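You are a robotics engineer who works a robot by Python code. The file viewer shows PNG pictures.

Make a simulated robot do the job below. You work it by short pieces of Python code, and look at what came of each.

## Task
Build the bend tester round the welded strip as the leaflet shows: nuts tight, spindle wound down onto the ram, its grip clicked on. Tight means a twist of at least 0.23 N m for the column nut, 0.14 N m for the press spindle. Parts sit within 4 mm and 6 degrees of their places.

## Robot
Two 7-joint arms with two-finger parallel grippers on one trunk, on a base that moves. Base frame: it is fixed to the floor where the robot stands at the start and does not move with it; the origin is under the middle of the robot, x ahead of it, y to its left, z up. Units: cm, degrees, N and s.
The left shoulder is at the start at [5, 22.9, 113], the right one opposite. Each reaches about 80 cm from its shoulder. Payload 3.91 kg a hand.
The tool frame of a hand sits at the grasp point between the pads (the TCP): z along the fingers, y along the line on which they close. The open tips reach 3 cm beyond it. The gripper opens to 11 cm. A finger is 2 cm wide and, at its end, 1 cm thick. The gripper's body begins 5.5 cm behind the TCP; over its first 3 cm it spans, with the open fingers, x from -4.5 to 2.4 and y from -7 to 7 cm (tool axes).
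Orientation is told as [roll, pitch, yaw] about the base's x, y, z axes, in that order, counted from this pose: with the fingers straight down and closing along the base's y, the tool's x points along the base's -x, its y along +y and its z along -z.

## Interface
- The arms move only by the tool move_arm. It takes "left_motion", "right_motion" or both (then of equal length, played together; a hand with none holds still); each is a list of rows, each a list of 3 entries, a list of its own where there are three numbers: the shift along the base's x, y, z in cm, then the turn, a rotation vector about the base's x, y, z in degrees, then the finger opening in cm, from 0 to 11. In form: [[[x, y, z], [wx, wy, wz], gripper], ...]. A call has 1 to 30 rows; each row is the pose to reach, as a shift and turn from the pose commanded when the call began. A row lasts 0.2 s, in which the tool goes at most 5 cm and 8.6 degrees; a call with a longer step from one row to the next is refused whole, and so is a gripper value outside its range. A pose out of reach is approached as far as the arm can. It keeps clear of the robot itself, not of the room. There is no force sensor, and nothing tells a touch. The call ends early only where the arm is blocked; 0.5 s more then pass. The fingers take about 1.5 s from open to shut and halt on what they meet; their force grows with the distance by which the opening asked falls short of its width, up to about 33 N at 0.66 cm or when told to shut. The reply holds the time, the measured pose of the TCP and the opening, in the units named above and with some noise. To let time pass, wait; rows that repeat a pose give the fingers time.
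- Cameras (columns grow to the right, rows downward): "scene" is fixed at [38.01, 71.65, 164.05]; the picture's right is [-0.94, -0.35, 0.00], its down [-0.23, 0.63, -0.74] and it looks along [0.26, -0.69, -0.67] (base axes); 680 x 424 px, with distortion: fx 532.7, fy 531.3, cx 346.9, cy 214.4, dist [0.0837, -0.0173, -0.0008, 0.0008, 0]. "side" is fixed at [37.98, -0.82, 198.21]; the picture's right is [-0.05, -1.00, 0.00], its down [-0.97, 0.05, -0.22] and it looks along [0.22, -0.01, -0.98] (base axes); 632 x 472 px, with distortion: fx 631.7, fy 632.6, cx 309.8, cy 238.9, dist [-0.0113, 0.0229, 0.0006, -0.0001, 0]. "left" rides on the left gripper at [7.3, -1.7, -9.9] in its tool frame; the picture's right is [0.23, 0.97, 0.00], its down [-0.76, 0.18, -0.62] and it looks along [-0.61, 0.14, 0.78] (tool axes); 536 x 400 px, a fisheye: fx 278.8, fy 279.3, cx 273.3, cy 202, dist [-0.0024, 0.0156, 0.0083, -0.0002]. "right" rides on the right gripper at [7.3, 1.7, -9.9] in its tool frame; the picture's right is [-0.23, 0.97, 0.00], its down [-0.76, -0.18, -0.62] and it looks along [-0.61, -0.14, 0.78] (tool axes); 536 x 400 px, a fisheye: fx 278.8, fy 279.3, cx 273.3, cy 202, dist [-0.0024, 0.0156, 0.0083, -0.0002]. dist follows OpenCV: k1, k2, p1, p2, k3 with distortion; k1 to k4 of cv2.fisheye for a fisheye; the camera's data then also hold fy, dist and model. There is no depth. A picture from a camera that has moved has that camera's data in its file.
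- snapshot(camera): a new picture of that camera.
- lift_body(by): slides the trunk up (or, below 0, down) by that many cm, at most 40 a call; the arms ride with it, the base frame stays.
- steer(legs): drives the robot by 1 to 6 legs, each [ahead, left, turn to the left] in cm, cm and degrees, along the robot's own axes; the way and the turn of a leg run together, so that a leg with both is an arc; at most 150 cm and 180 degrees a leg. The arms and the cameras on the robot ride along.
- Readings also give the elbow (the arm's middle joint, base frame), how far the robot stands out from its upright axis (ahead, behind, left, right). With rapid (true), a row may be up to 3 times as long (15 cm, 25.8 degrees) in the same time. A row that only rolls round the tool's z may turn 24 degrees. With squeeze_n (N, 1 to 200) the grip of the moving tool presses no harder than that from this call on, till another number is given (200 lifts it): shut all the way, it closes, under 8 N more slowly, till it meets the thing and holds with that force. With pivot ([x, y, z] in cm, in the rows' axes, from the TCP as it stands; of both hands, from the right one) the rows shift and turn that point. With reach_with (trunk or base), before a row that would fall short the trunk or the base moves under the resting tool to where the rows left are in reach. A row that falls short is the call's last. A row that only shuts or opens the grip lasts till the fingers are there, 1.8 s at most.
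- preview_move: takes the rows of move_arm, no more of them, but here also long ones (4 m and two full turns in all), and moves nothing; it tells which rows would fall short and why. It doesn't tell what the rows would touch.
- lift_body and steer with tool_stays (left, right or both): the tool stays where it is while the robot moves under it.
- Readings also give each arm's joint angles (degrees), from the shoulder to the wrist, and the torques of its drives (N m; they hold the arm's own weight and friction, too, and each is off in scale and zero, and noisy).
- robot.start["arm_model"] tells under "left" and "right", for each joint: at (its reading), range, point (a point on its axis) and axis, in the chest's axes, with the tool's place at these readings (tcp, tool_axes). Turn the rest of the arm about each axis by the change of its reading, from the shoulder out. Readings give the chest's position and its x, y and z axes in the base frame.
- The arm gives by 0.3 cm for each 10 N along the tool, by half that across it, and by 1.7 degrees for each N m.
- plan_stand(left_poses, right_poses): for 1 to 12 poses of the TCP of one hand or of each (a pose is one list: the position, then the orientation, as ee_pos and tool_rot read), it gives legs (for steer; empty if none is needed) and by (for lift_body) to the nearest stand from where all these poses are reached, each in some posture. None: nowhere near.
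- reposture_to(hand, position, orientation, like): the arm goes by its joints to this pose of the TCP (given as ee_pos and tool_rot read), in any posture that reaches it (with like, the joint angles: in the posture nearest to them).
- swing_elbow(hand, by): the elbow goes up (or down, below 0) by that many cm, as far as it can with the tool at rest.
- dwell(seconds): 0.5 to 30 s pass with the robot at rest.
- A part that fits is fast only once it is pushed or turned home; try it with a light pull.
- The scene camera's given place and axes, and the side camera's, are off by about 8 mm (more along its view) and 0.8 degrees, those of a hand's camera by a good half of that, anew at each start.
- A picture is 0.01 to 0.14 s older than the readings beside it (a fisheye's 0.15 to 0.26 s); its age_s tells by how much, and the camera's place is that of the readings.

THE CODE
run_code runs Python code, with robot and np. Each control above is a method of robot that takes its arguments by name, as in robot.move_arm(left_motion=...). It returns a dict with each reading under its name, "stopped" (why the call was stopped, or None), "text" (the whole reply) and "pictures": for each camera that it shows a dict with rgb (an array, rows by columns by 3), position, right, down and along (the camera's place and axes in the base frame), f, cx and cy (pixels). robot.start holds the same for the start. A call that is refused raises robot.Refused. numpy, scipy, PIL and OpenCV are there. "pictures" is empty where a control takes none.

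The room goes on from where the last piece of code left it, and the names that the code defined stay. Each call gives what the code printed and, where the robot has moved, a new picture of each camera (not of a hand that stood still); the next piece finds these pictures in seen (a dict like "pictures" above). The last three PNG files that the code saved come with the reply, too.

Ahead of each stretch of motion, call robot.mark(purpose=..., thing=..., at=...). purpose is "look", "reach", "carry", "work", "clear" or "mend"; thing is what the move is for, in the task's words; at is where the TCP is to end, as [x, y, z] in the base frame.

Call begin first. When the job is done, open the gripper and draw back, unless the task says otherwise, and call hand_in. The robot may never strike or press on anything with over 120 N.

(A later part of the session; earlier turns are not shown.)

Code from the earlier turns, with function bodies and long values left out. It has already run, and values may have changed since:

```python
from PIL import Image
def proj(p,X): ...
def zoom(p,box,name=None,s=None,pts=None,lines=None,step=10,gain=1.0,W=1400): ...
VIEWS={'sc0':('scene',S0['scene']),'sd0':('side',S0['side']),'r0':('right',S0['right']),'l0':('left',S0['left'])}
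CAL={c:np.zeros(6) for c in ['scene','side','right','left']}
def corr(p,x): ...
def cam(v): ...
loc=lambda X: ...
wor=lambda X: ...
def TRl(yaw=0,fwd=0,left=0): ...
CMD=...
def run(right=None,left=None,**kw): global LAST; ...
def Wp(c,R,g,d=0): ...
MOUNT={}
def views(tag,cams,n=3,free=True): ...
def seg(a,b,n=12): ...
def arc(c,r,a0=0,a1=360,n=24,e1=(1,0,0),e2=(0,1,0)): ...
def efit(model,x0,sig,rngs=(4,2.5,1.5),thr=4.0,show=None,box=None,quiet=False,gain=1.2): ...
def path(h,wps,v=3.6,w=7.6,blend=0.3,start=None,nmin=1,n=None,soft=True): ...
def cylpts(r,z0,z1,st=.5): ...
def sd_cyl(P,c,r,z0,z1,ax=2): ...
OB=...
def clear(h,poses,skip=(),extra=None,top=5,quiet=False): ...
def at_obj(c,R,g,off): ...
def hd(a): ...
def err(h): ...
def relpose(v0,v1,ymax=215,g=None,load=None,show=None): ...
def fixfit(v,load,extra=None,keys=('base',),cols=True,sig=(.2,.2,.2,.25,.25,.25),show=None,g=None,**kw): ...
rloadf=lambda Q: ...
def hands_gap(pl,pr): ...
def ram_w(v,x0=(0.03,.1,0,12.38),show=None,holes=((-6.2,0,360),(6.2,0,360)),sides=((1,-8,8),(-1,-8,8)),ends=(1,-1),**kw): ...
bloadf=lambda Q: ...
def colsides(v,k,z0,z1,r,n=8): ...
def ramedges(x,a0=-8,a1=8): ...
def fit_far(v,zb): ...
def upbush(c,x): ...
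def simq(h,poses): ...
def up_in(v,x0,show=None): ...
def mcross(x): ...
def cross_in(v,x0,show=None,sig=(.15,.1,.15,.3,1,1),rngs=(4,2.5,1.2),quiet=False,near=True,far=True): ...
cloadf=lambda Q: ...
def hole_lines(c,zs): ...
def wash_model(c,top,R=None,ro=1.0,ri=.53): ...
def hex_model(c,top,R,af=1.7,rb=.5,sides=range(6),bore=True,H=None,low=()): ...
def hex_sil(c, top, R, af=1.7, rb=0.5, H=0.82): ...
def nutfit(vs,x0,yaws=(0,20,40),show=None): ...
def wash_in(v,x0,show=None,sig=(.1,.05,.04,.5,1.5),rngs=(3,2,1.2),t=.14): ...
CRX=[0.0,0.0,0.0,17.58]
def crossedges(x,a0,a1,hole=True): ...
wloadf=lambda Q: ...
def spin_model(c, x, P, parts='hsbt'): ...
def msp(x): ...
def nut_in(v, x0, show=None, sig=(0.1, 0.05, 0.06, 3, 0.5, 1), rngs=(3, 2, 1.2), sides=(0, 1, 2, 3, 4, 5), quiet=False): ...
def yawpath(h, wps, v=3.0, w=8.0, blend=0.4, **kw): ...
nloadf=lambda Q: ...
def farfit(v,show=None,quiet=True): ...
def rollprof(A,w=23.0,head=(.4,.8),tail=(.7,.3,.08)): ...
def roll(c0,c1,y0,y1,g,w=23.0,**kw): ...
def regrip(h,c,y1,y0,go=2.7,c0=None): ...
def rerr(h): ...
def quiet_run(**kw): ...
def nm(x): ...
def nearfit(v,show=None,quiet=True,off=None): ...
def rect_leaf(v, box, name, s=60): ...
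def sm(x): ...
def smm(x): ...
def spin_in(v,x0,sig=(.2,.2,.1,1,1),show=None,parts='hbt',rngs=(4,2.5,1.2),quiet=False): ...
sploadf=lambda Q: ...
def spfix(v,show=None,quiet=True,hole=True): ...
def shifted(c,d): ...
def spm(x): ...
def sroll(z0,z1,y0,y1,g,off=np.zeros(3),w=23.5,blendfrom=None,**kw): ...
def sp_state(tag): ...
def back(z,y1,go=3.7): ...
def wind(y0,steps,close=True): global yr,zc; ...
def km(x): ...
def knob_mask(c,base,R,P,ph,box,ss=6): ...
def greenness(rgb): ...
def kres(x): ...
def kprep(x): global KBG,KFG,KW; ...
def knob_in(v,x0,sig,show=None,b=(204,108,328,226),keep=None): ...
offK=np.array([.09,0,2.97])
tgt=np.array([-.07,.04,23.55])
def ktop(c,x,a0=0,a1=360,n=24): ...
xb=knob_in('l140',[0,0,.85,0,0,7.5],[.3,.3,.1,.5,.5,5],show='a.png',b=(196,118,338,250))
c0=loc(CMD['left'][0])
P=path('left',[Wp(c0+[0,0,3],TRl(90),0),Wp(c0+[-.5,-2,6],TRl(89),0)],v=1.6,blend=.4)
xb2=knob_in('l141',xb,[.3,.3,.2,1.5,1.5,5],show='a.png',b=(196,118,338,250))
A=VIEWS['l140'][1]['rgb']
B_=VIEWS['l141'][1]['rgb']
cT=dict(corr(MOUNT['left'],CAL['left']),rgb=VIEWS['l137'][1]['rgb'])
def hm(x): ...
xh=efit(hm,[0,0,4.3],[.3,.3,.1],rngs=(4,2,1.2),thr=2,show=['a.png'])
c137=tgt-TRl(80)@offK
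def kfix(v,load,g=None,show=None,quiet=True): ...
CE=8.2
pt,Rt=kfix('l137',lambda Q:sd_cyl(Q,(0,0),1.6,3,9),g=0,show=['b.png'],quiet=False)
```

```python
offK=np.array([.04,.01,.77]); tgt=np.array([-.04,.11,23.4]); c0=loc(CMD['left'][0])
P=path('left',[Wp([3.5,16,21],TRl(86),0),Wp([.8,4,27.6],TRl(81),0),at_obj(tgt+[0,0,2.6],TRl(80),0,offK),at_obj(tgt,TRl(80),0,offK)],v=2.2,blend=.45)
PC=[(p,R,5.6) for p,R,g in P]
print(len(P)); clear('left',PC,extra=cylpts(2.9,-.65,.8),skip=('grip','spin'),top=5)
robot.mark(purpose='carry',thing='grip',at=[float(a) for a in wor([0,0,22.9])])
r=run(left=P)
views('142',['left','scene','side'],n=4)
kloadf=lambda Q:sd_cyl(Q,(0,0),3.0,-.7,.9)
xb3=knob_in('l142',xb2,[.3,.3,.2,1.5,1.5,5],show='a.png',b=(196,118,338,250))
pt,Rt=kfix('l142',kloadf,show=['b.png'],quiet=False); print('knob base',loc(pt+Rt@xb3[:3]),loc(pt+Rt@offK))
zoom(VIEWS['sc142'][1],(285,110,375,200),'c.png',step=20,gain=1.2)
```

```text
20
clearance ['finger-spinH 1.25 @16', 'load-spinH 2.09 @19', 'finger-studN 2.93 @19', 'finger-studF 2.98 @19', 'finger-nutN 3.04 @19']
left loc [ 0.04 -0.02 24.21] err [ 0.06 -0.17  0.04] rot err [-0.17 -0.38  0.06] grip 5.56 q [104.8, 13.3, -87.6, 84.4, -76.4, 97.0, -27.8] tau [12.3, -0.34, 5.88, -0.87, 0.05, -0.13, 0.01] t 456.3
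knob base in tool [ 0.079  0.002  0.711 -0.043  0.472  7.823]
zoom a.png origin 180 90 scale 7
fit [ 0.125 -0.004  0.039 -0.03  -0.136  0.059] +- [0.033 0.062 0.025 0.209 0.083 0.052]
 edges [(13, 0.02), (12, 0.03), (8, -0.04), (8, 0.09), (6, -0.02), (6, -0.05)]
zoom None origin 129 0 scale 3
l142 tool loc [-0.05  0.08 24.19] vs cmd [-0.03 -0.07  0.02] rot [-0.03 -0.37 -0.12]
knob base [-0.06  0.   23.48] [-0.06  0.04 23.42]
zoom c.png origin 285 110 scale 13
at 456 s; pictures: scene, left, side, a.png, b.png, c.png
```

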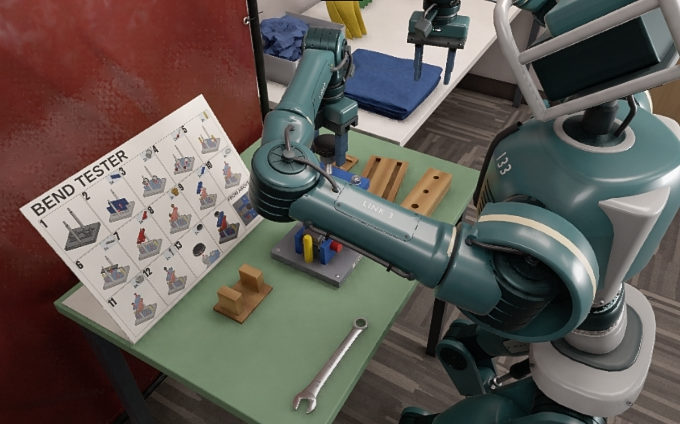

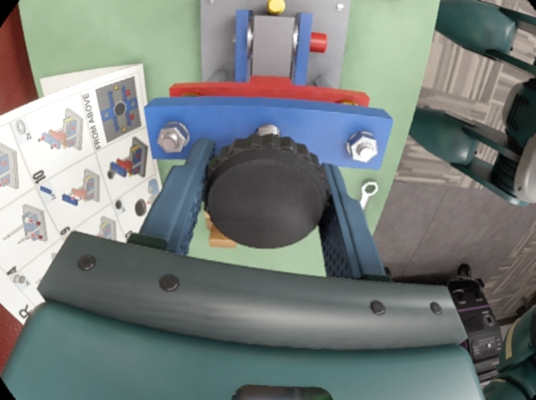

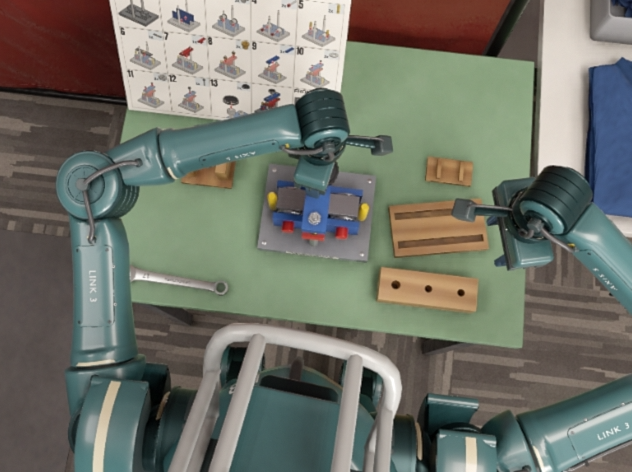

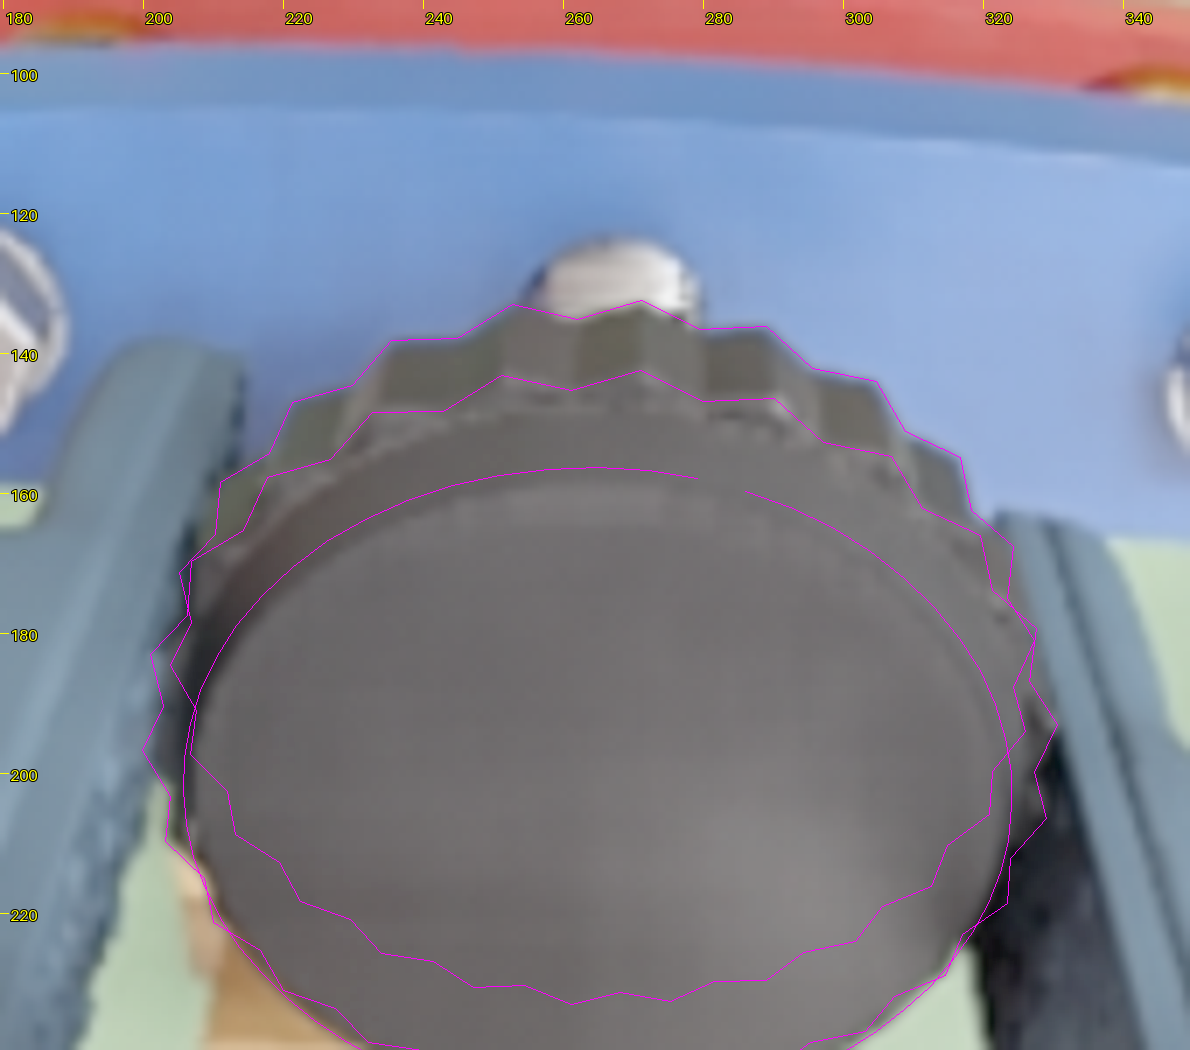

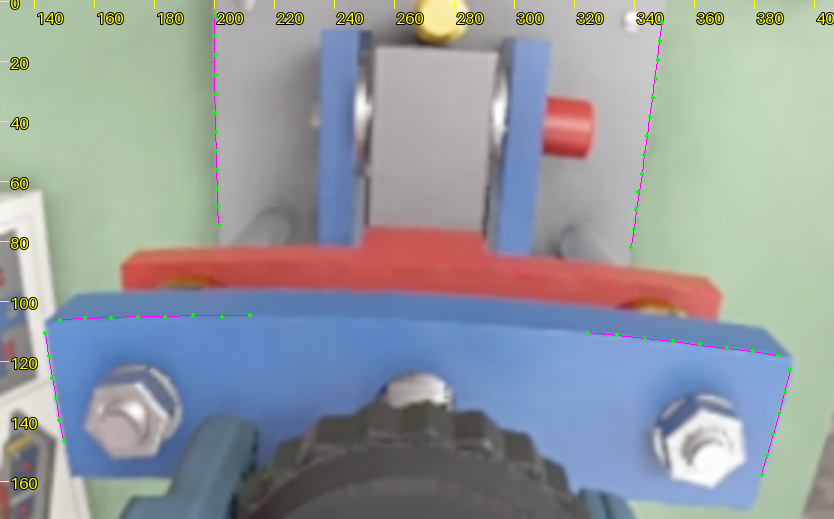

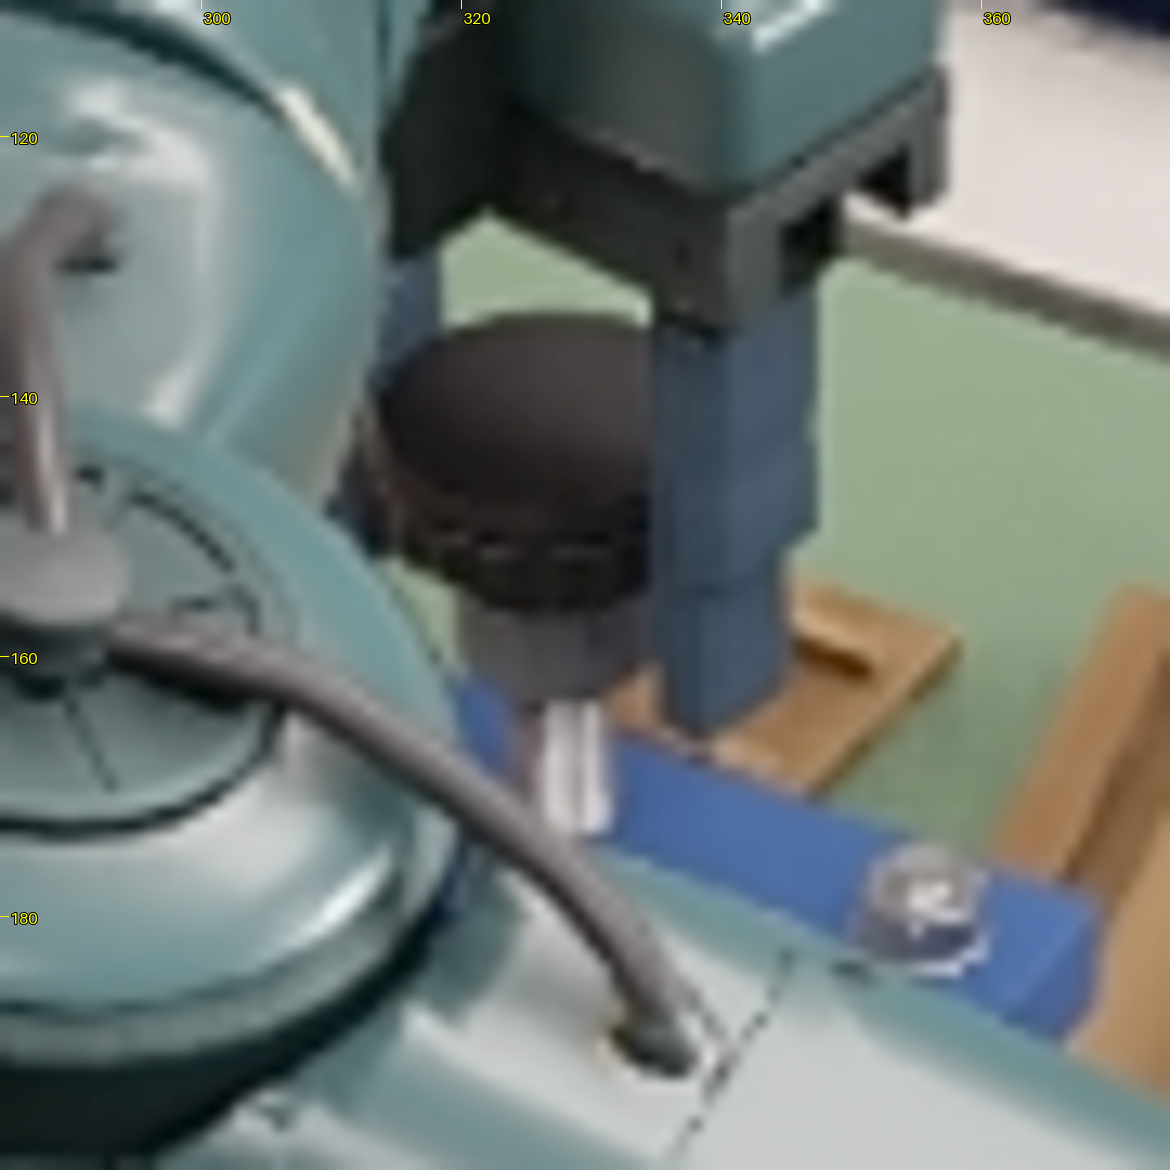

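```python
c0=loc(CMD['left'][0]); cK=c0+[.04,0,0]
robot.mark(purpose='work',thing='grip',at=[float(a) for a in wor([0,0,22.9])])
P=path('left',[Wp(cK+[0,0,-.3],TRl(80),0),Wp(cK+[0,0,-1.2],TRl(80),0)],v=.25)
r=run(left=P); print(err('left'))
def kstate(tag,show=None):
    views(tag,['left'],n=4,free=False)
    import io,contextlib
    with contextlib.redirect_stdout(io.StringIO()):
        pt,Rt=kfix('l'+tag,kloadf); x=knob_in('l'+tag,xb3,[.1,.1,.3,1.5,1.5,5],b=(196,118,338,250),show=show)
    print('tool',loc(pt),'vs cmd',loc(pt)-loc(CMD['left'][0]),'knob in tool',x,'knob base',loc(pt+Rt@x[:3]))
kstate('143',show='a.png')
```

```text
left loc [-0.02  0.1  22.92] err [-0.04 -0.05 -0.05] rot err [-0.07 -0.39  0.06] grip 5.56 q [103.7, 13.4, -88.2, 85.1, -77.3, 96.0, -27.6] tau [11.21, -0.7, 5.21, -1.05, 0.15, -0.19, -0.05] t 458.2
[-0.04 -0.05 -0.05]
tool [-0.02  0.11 22.95] vs cmd [-0.03 -0.04 -0.02] knob in tool [ 0.09 -0.    0.7  -0.05  0.49  7.82] knob base [-0.03  0.02 22.25]
at 458 s; pictures: scene, left, side, a.png
```

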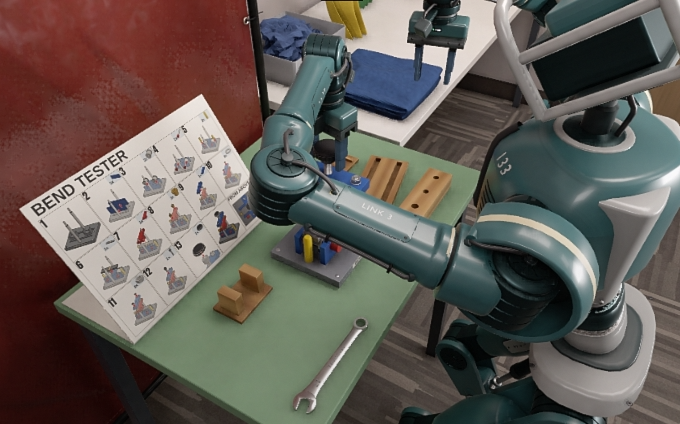

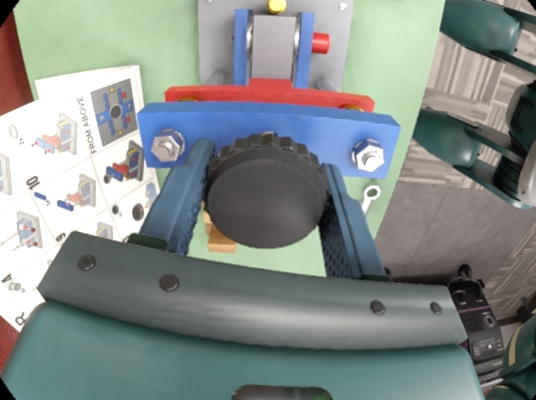

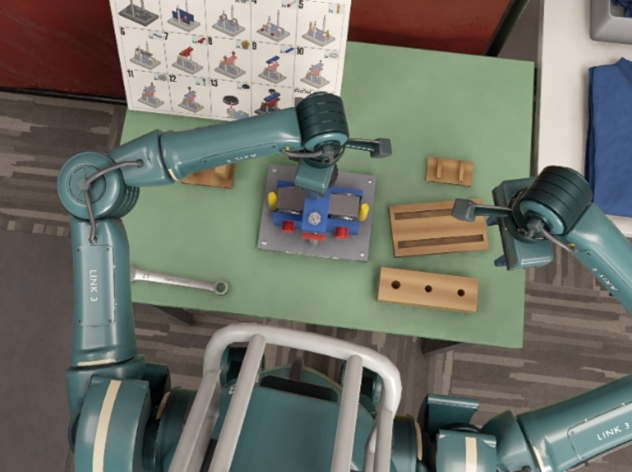

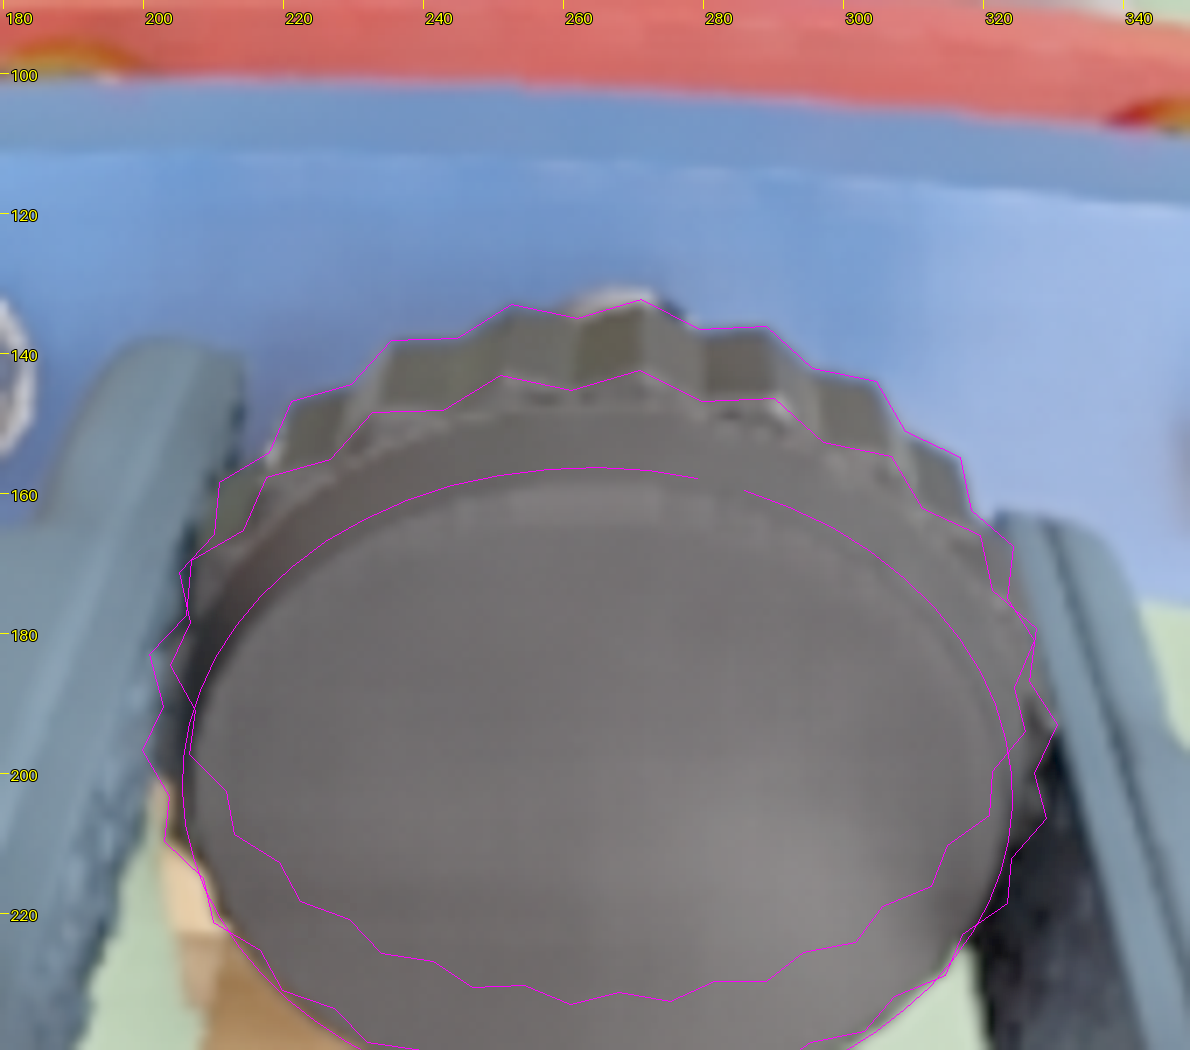

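```python
cP=loc(CMD['left'][0])
P=path('left',[Wp(cP+[0,0,-.85],TRl(80),0)],v=.25)
r=run(left=P); print(err('left'))
kstate('144',show='a.png'); relpose('l143','l144',load=kloadf)
```

```text
left loc [-0.02  0.09 22.91] err [-0.04 -0.06  0.79] rot err [-0.07 -0.39  0.06] grip 5.56 q [103.6, 13.4, -88.2, 84.9, -77.5, 96.0, -27.7] tau [5.49, -1.55, 1.12, 0.29, 0.13, -0.95, 0.03] t 459.9
[-0.04 -0.06  0.79]
tool [-0.    0.1  22.97] vs cmd [-0.02 -0.04  0.85] knob in tool [ 0.08  0.    0.71 -0.04  0.47  7.82] knob base [-0.01  0.03 22.26]
rel l143 -> l144 [-0.001 -0.001 -0.003 -0.055 -0.096  0.023] n 1661 rms 1.3763194984958176
at 460 s; pictures: scene, side, a.png
```

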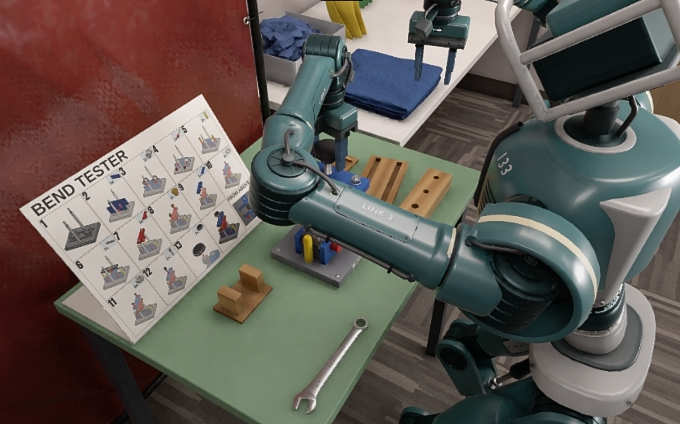

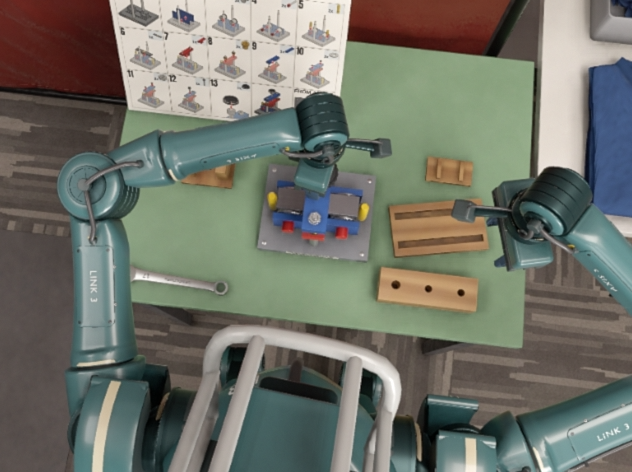

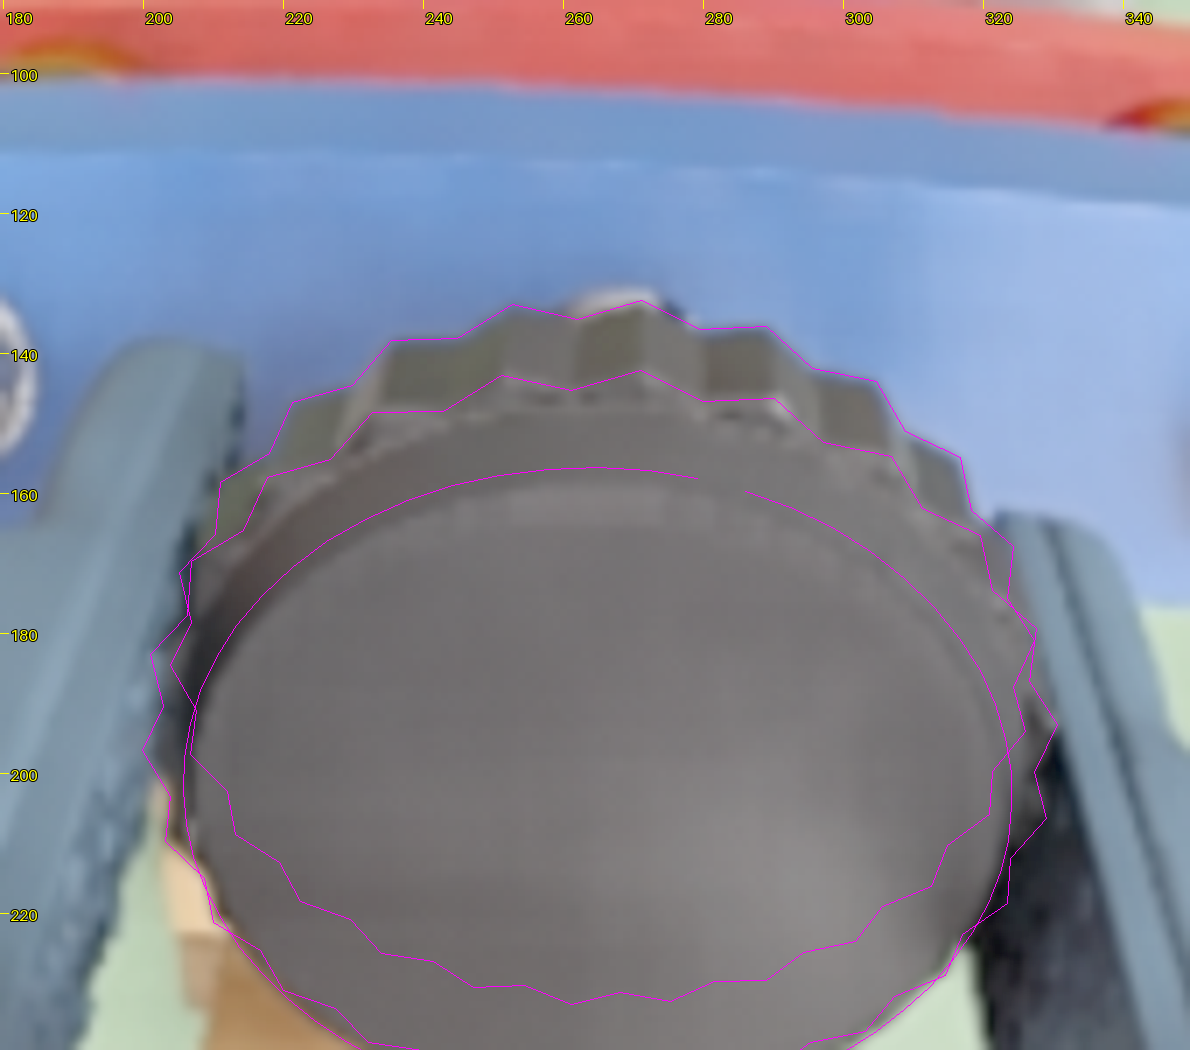

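```python
P=path('left',[Wp(cP+[0,0,.35],TRl(80),0)],v=.3)
r=run(left=P); print(err('left'))
kstate('145',show='a.png'); relpose('l144','l145',load=kloadf)
```

```text
left loc [-0.02  0.09 22.92] err [-0.04 -0.06 -0.4 ] rot err [-0.03 -0.2  -0.04] grip 5.56 q [103.7, 13.5, -88.1, 85.2, -77.3, 96.1, -27.5] tau [15.69, 1.2, 8.25, -1.7, -0.06, -0.12, -0.02] t 461.6
[-0.04 -0.06 -0.4 ]
tool [-0.    0.11 22.96] vs cmd [-0.02 -0.04 -0.36] knob in tool [ 0.08  0.    0.71 -0.04  0.47  7.82] knob base [-0.02  0.03 22.25]
rel l144 -> l145 [ 0.008 -0.004  0.012  0.042  0.139 -0.028] n 1742 rms 1.4212320565659127
at 462 s; pictures: scene, side, a.png
```

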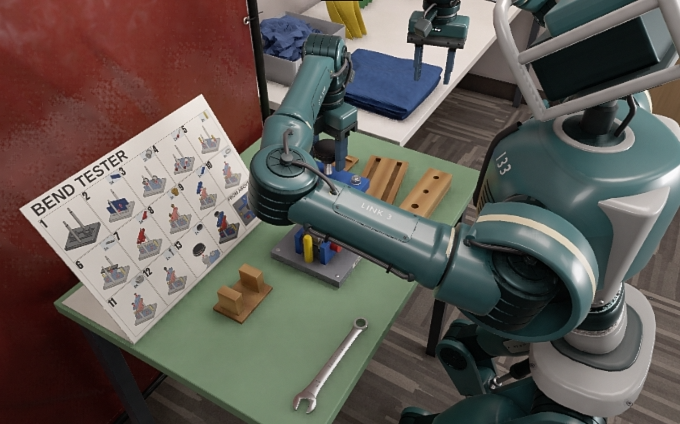

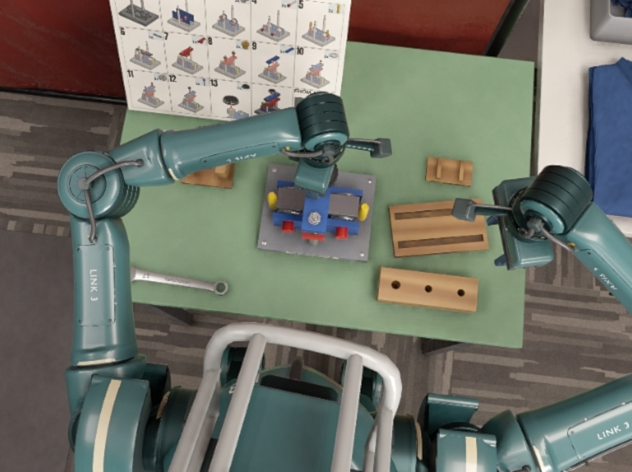

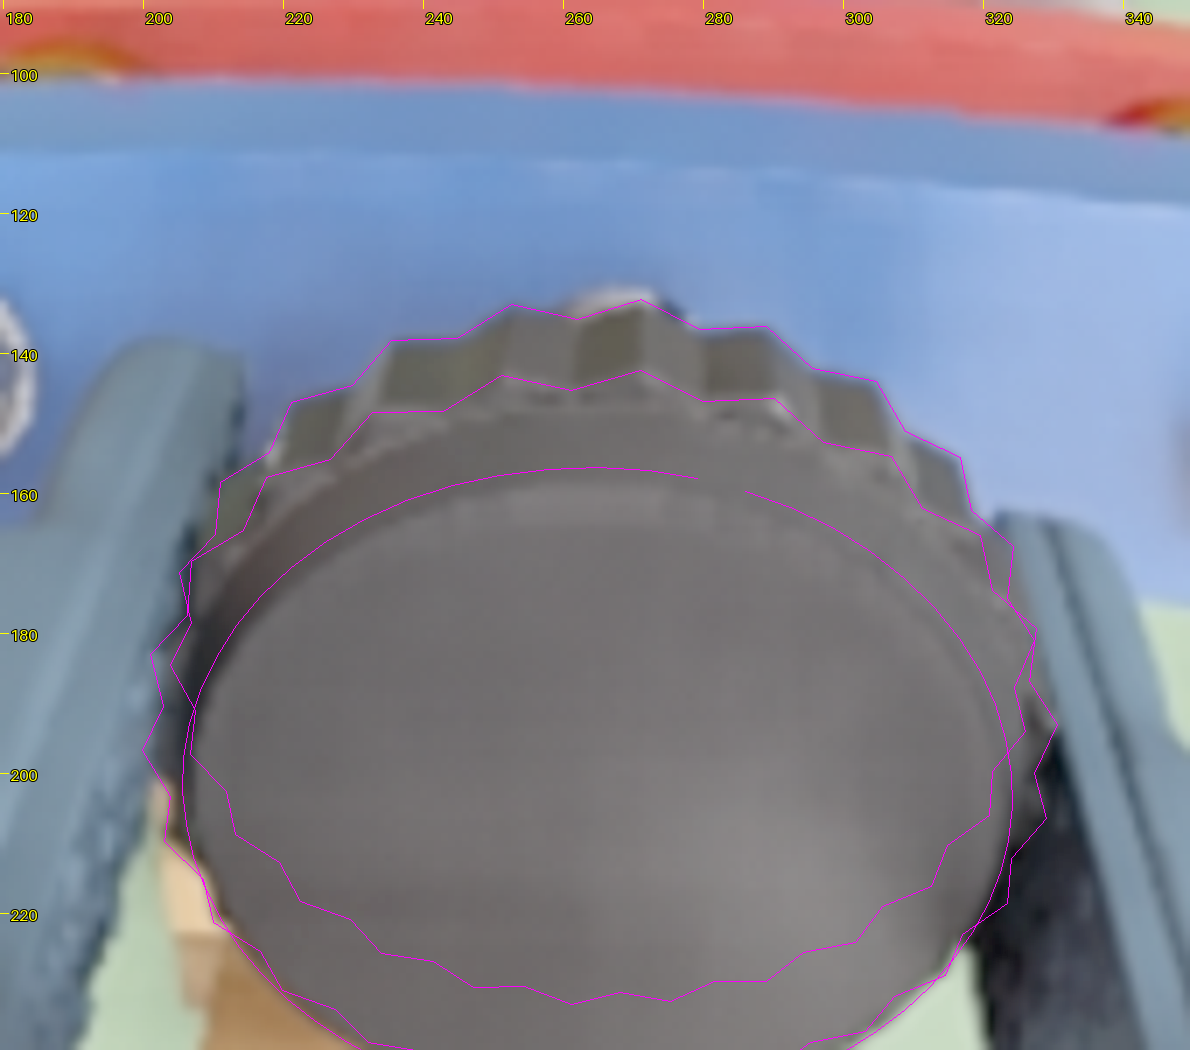

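```python
P0=[Wp(cP+[0,0,.05],TRl(80),0),Wp(cP+[0,0,.02],TRl(80),7.6)]
P=P0+path('left',[Wp(cP+[0,0,5.6],TRl(80),7.6),Wp([-3,11,30],TRl(80),7.6),Wp([-9,28,30],TRl(80),7.6)],v=3.4,blend=.4,start=P0[-1])
OB['knob']=lambda Q:sd_cyl(Q,(0,0),2.9,22.15,23.65)
clear('left',P[1:],skip=('grip','spin'),top=4); print(len(P))
robot.mark(purpose='clear',thing='grip',at=[float(a) for a in P[-1][0]])
r=run(left=P)
views('146',['scene','side'],n=10)
zoom(VIEWS['sc146'][1],(255,125,400,300),'a.png',step=20,gain=1.2)
zoom(VIEWS['sd146'][1],(245,120,395,275),'b.png',step=20,gain=1.2)
```

```text
clearance ['finger-knob 0.89 @2', 'finger-studN 1.41 @0', 'finger-studF 1.41 @0', 'finger-nutN 1.60 @0']
17
left loc [-8.89 27.97 30.11] err [ 0.11 -0.03  0.11] rot err [-0.03 -0.2  -0.04] grip 7.66 q [114.0, 63.7, -83.5, 113.9, -68.1, 110.6, -45.4] tau [7.71, -2.96, 5.01, -1.71, 0.11, 0.0, -0.03] t 465.4
zoom a.png origin 255 125 scale 6
zoom b.png origin 245 120 scale 7
at 465 s; pictures: scene, left, side, a.png, b.png
```

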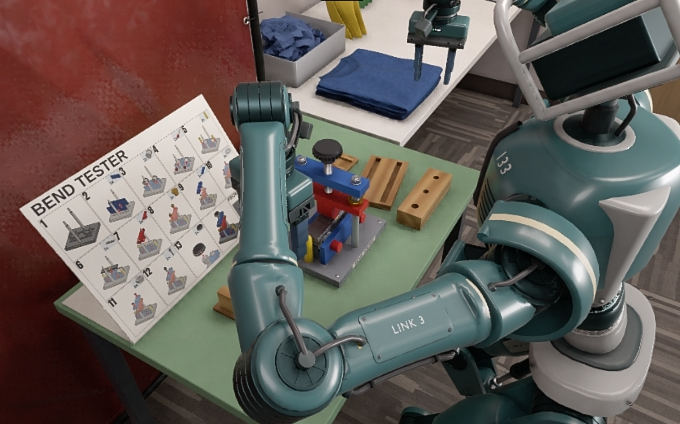

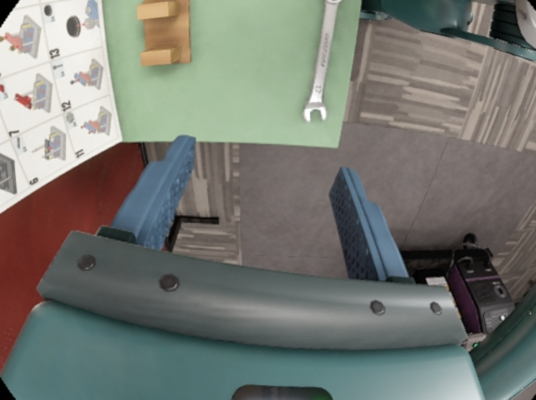

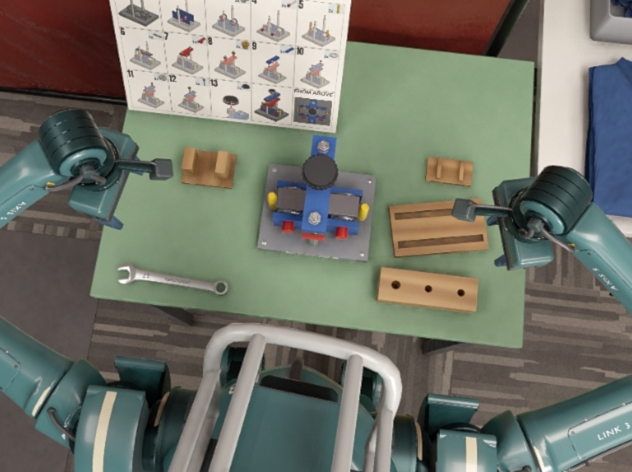

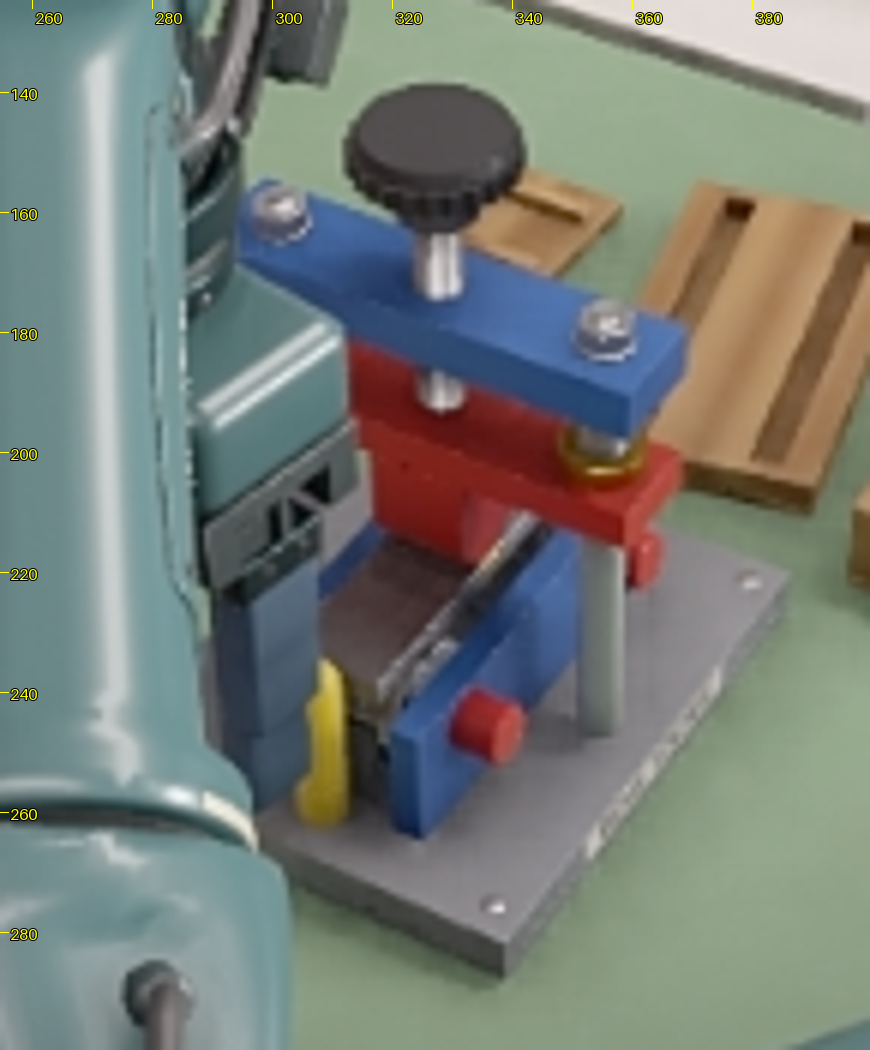

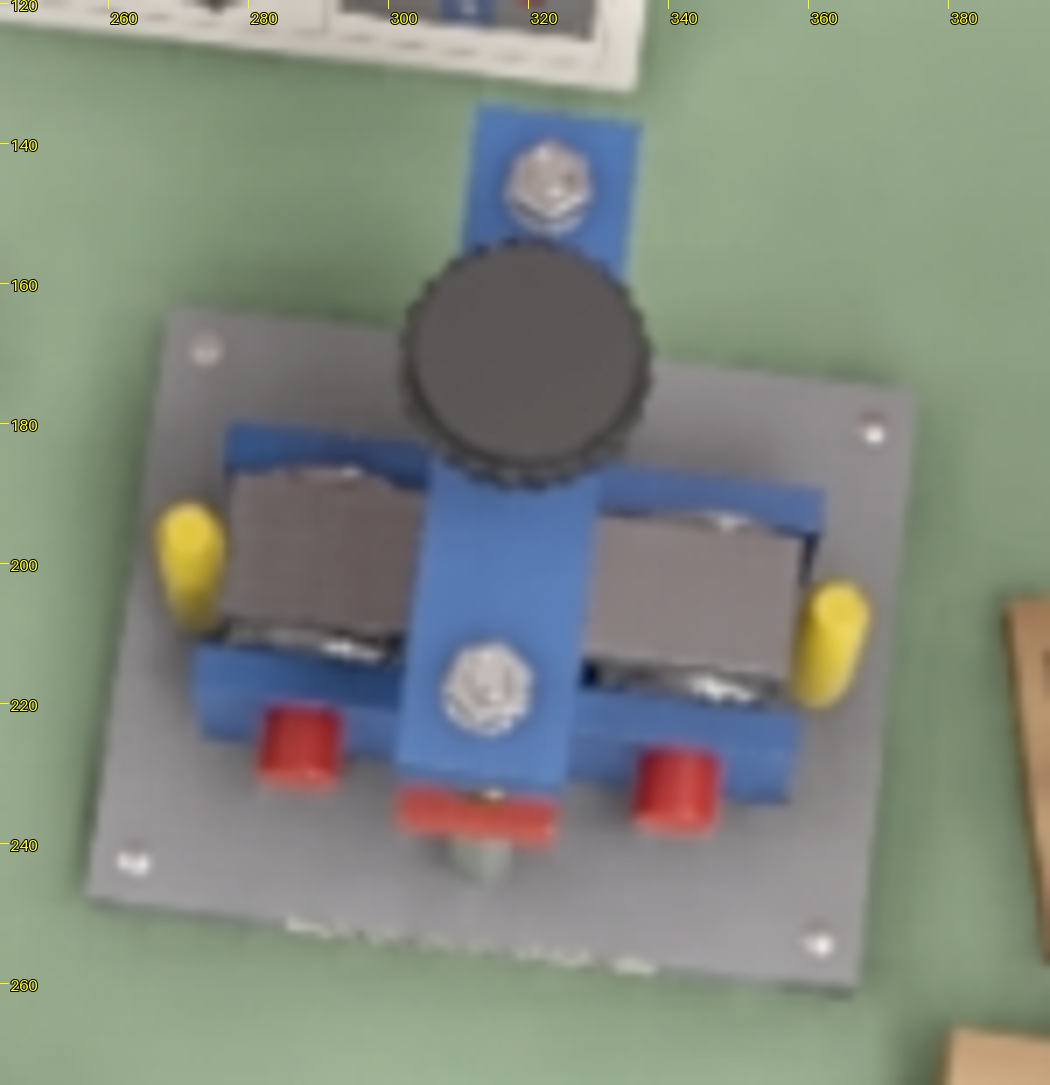

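```python
A=VIEWS['sd0'][1]['rgb']; B_=VIEWS['sd146'][1]['rgb']
Image.fromarray(np.concatenate([A[20:360,70:560],B_[20:360,70:560]],0)).resize((980,1360),Image.BICUBIC).save('a.png')
best=[]
for k,(cn,p) in VIEWS.items():
    if cn in('left','right'):
        c=cam(k); X=wor(np.array([[19,-1,2.],[19,14,2.],[19,6,2.]])); d=X[2]-c['position']
        if d@c['along']/np.linalg.norm(d)>.6:
            uv=proj(c,X)
            if (uv[:,0]>0).all() and (uv[:,0]<536).all() and (uv[:,1]>0).all() and (uv[:,1]<230).all(): best.append((round(np.linalg.norm(uv[0]-uv[1])),k))
print(sorted(best)[::-1][:8])
rect_leaf(sorted(best)[-1][1],(-2,15,0,10),'b.png',s=70)
S=cam('sc146')
Ls=[proj(S,wor(arc([0,0,22.14+z],rr,0,360,48)[0])) for z,rr in((0,2.85),(1.39,2.5))]
zoom(S,(300,130,375,215),'c.png',step=10,gain=1.4,lines=Ls)
```

```text
[(131, 'l113_2'), (130, 'l113_1'), (129, 'l113_0'), (129, 'l112'), (128, 'l110'), (127, 'l109'), (125, 'l108'), (125, 'l107')]
zoom c.png origin 300 130 scale 14
at 465 s; pictures: a.png, b.png, c.png
```

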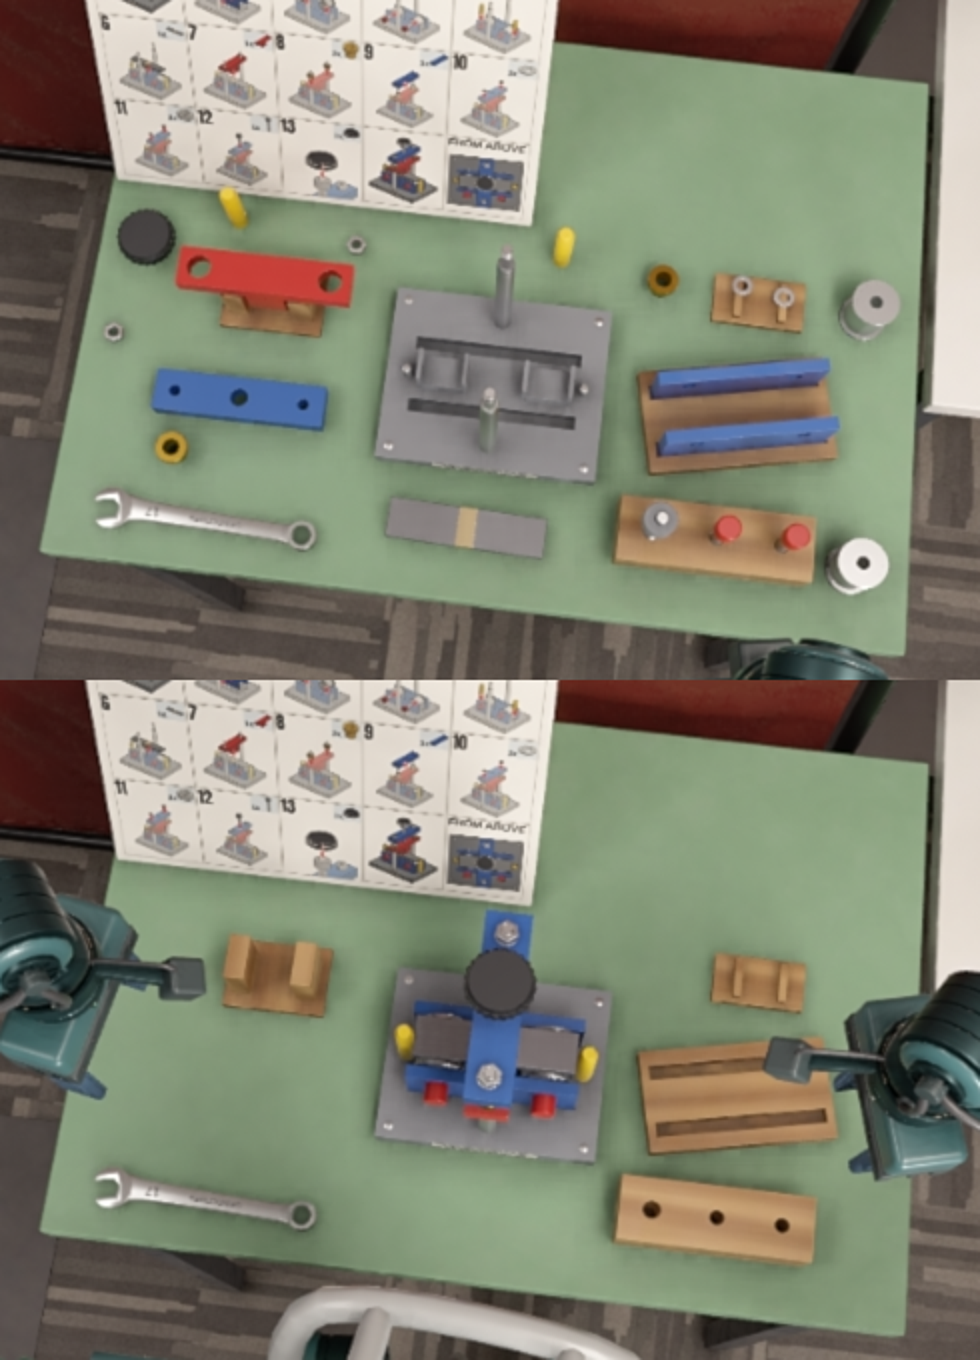

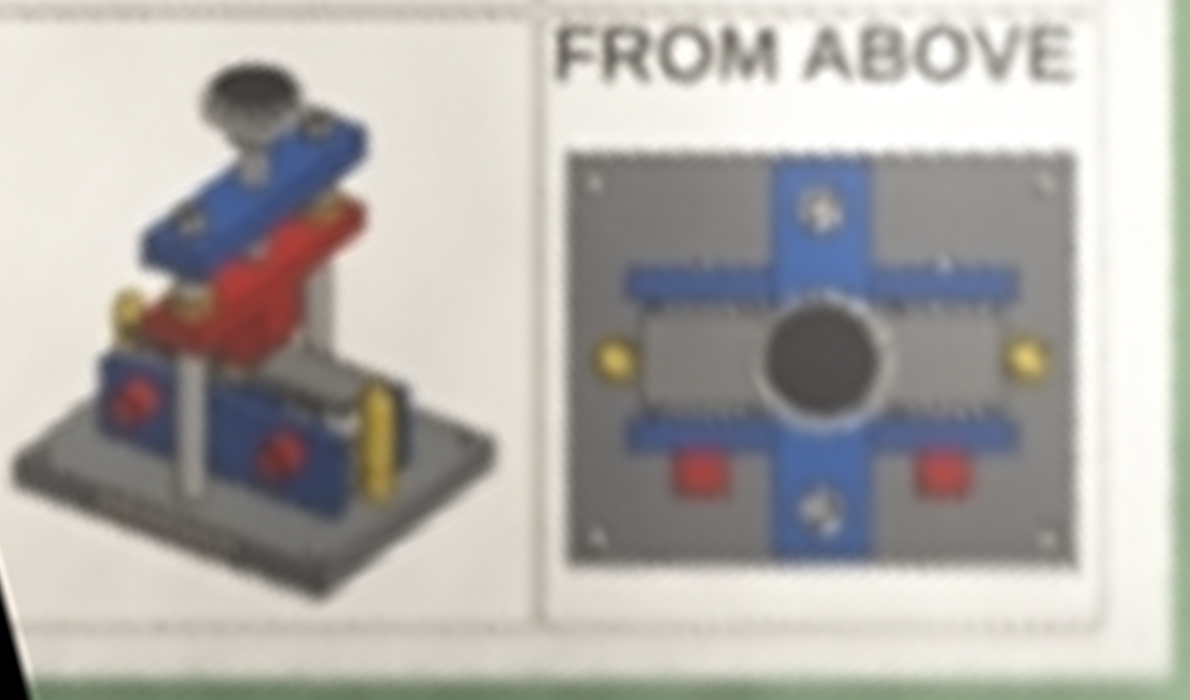

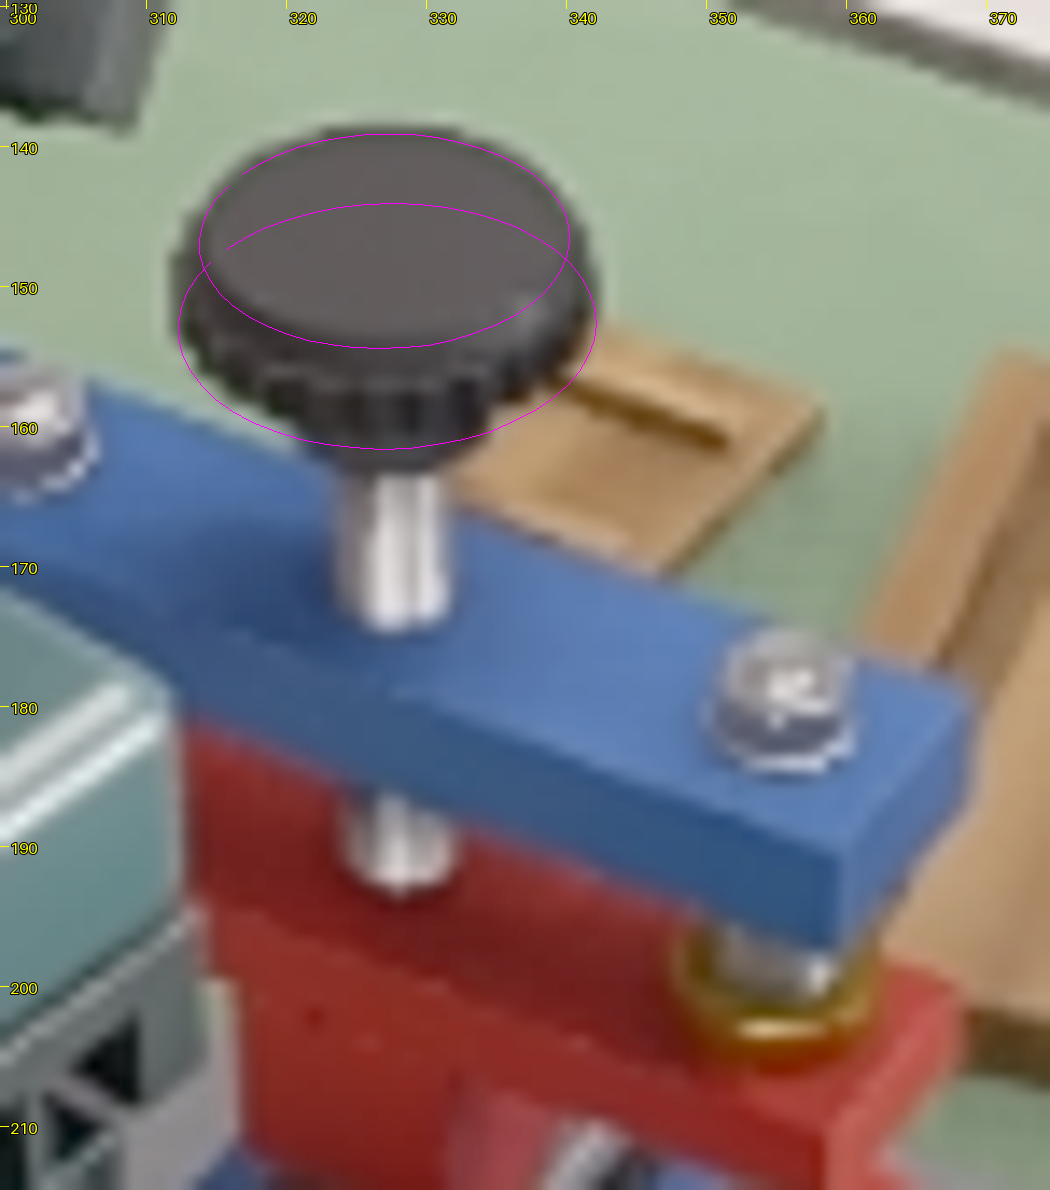

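Request:
hand_in()

```text
Handed in.
```

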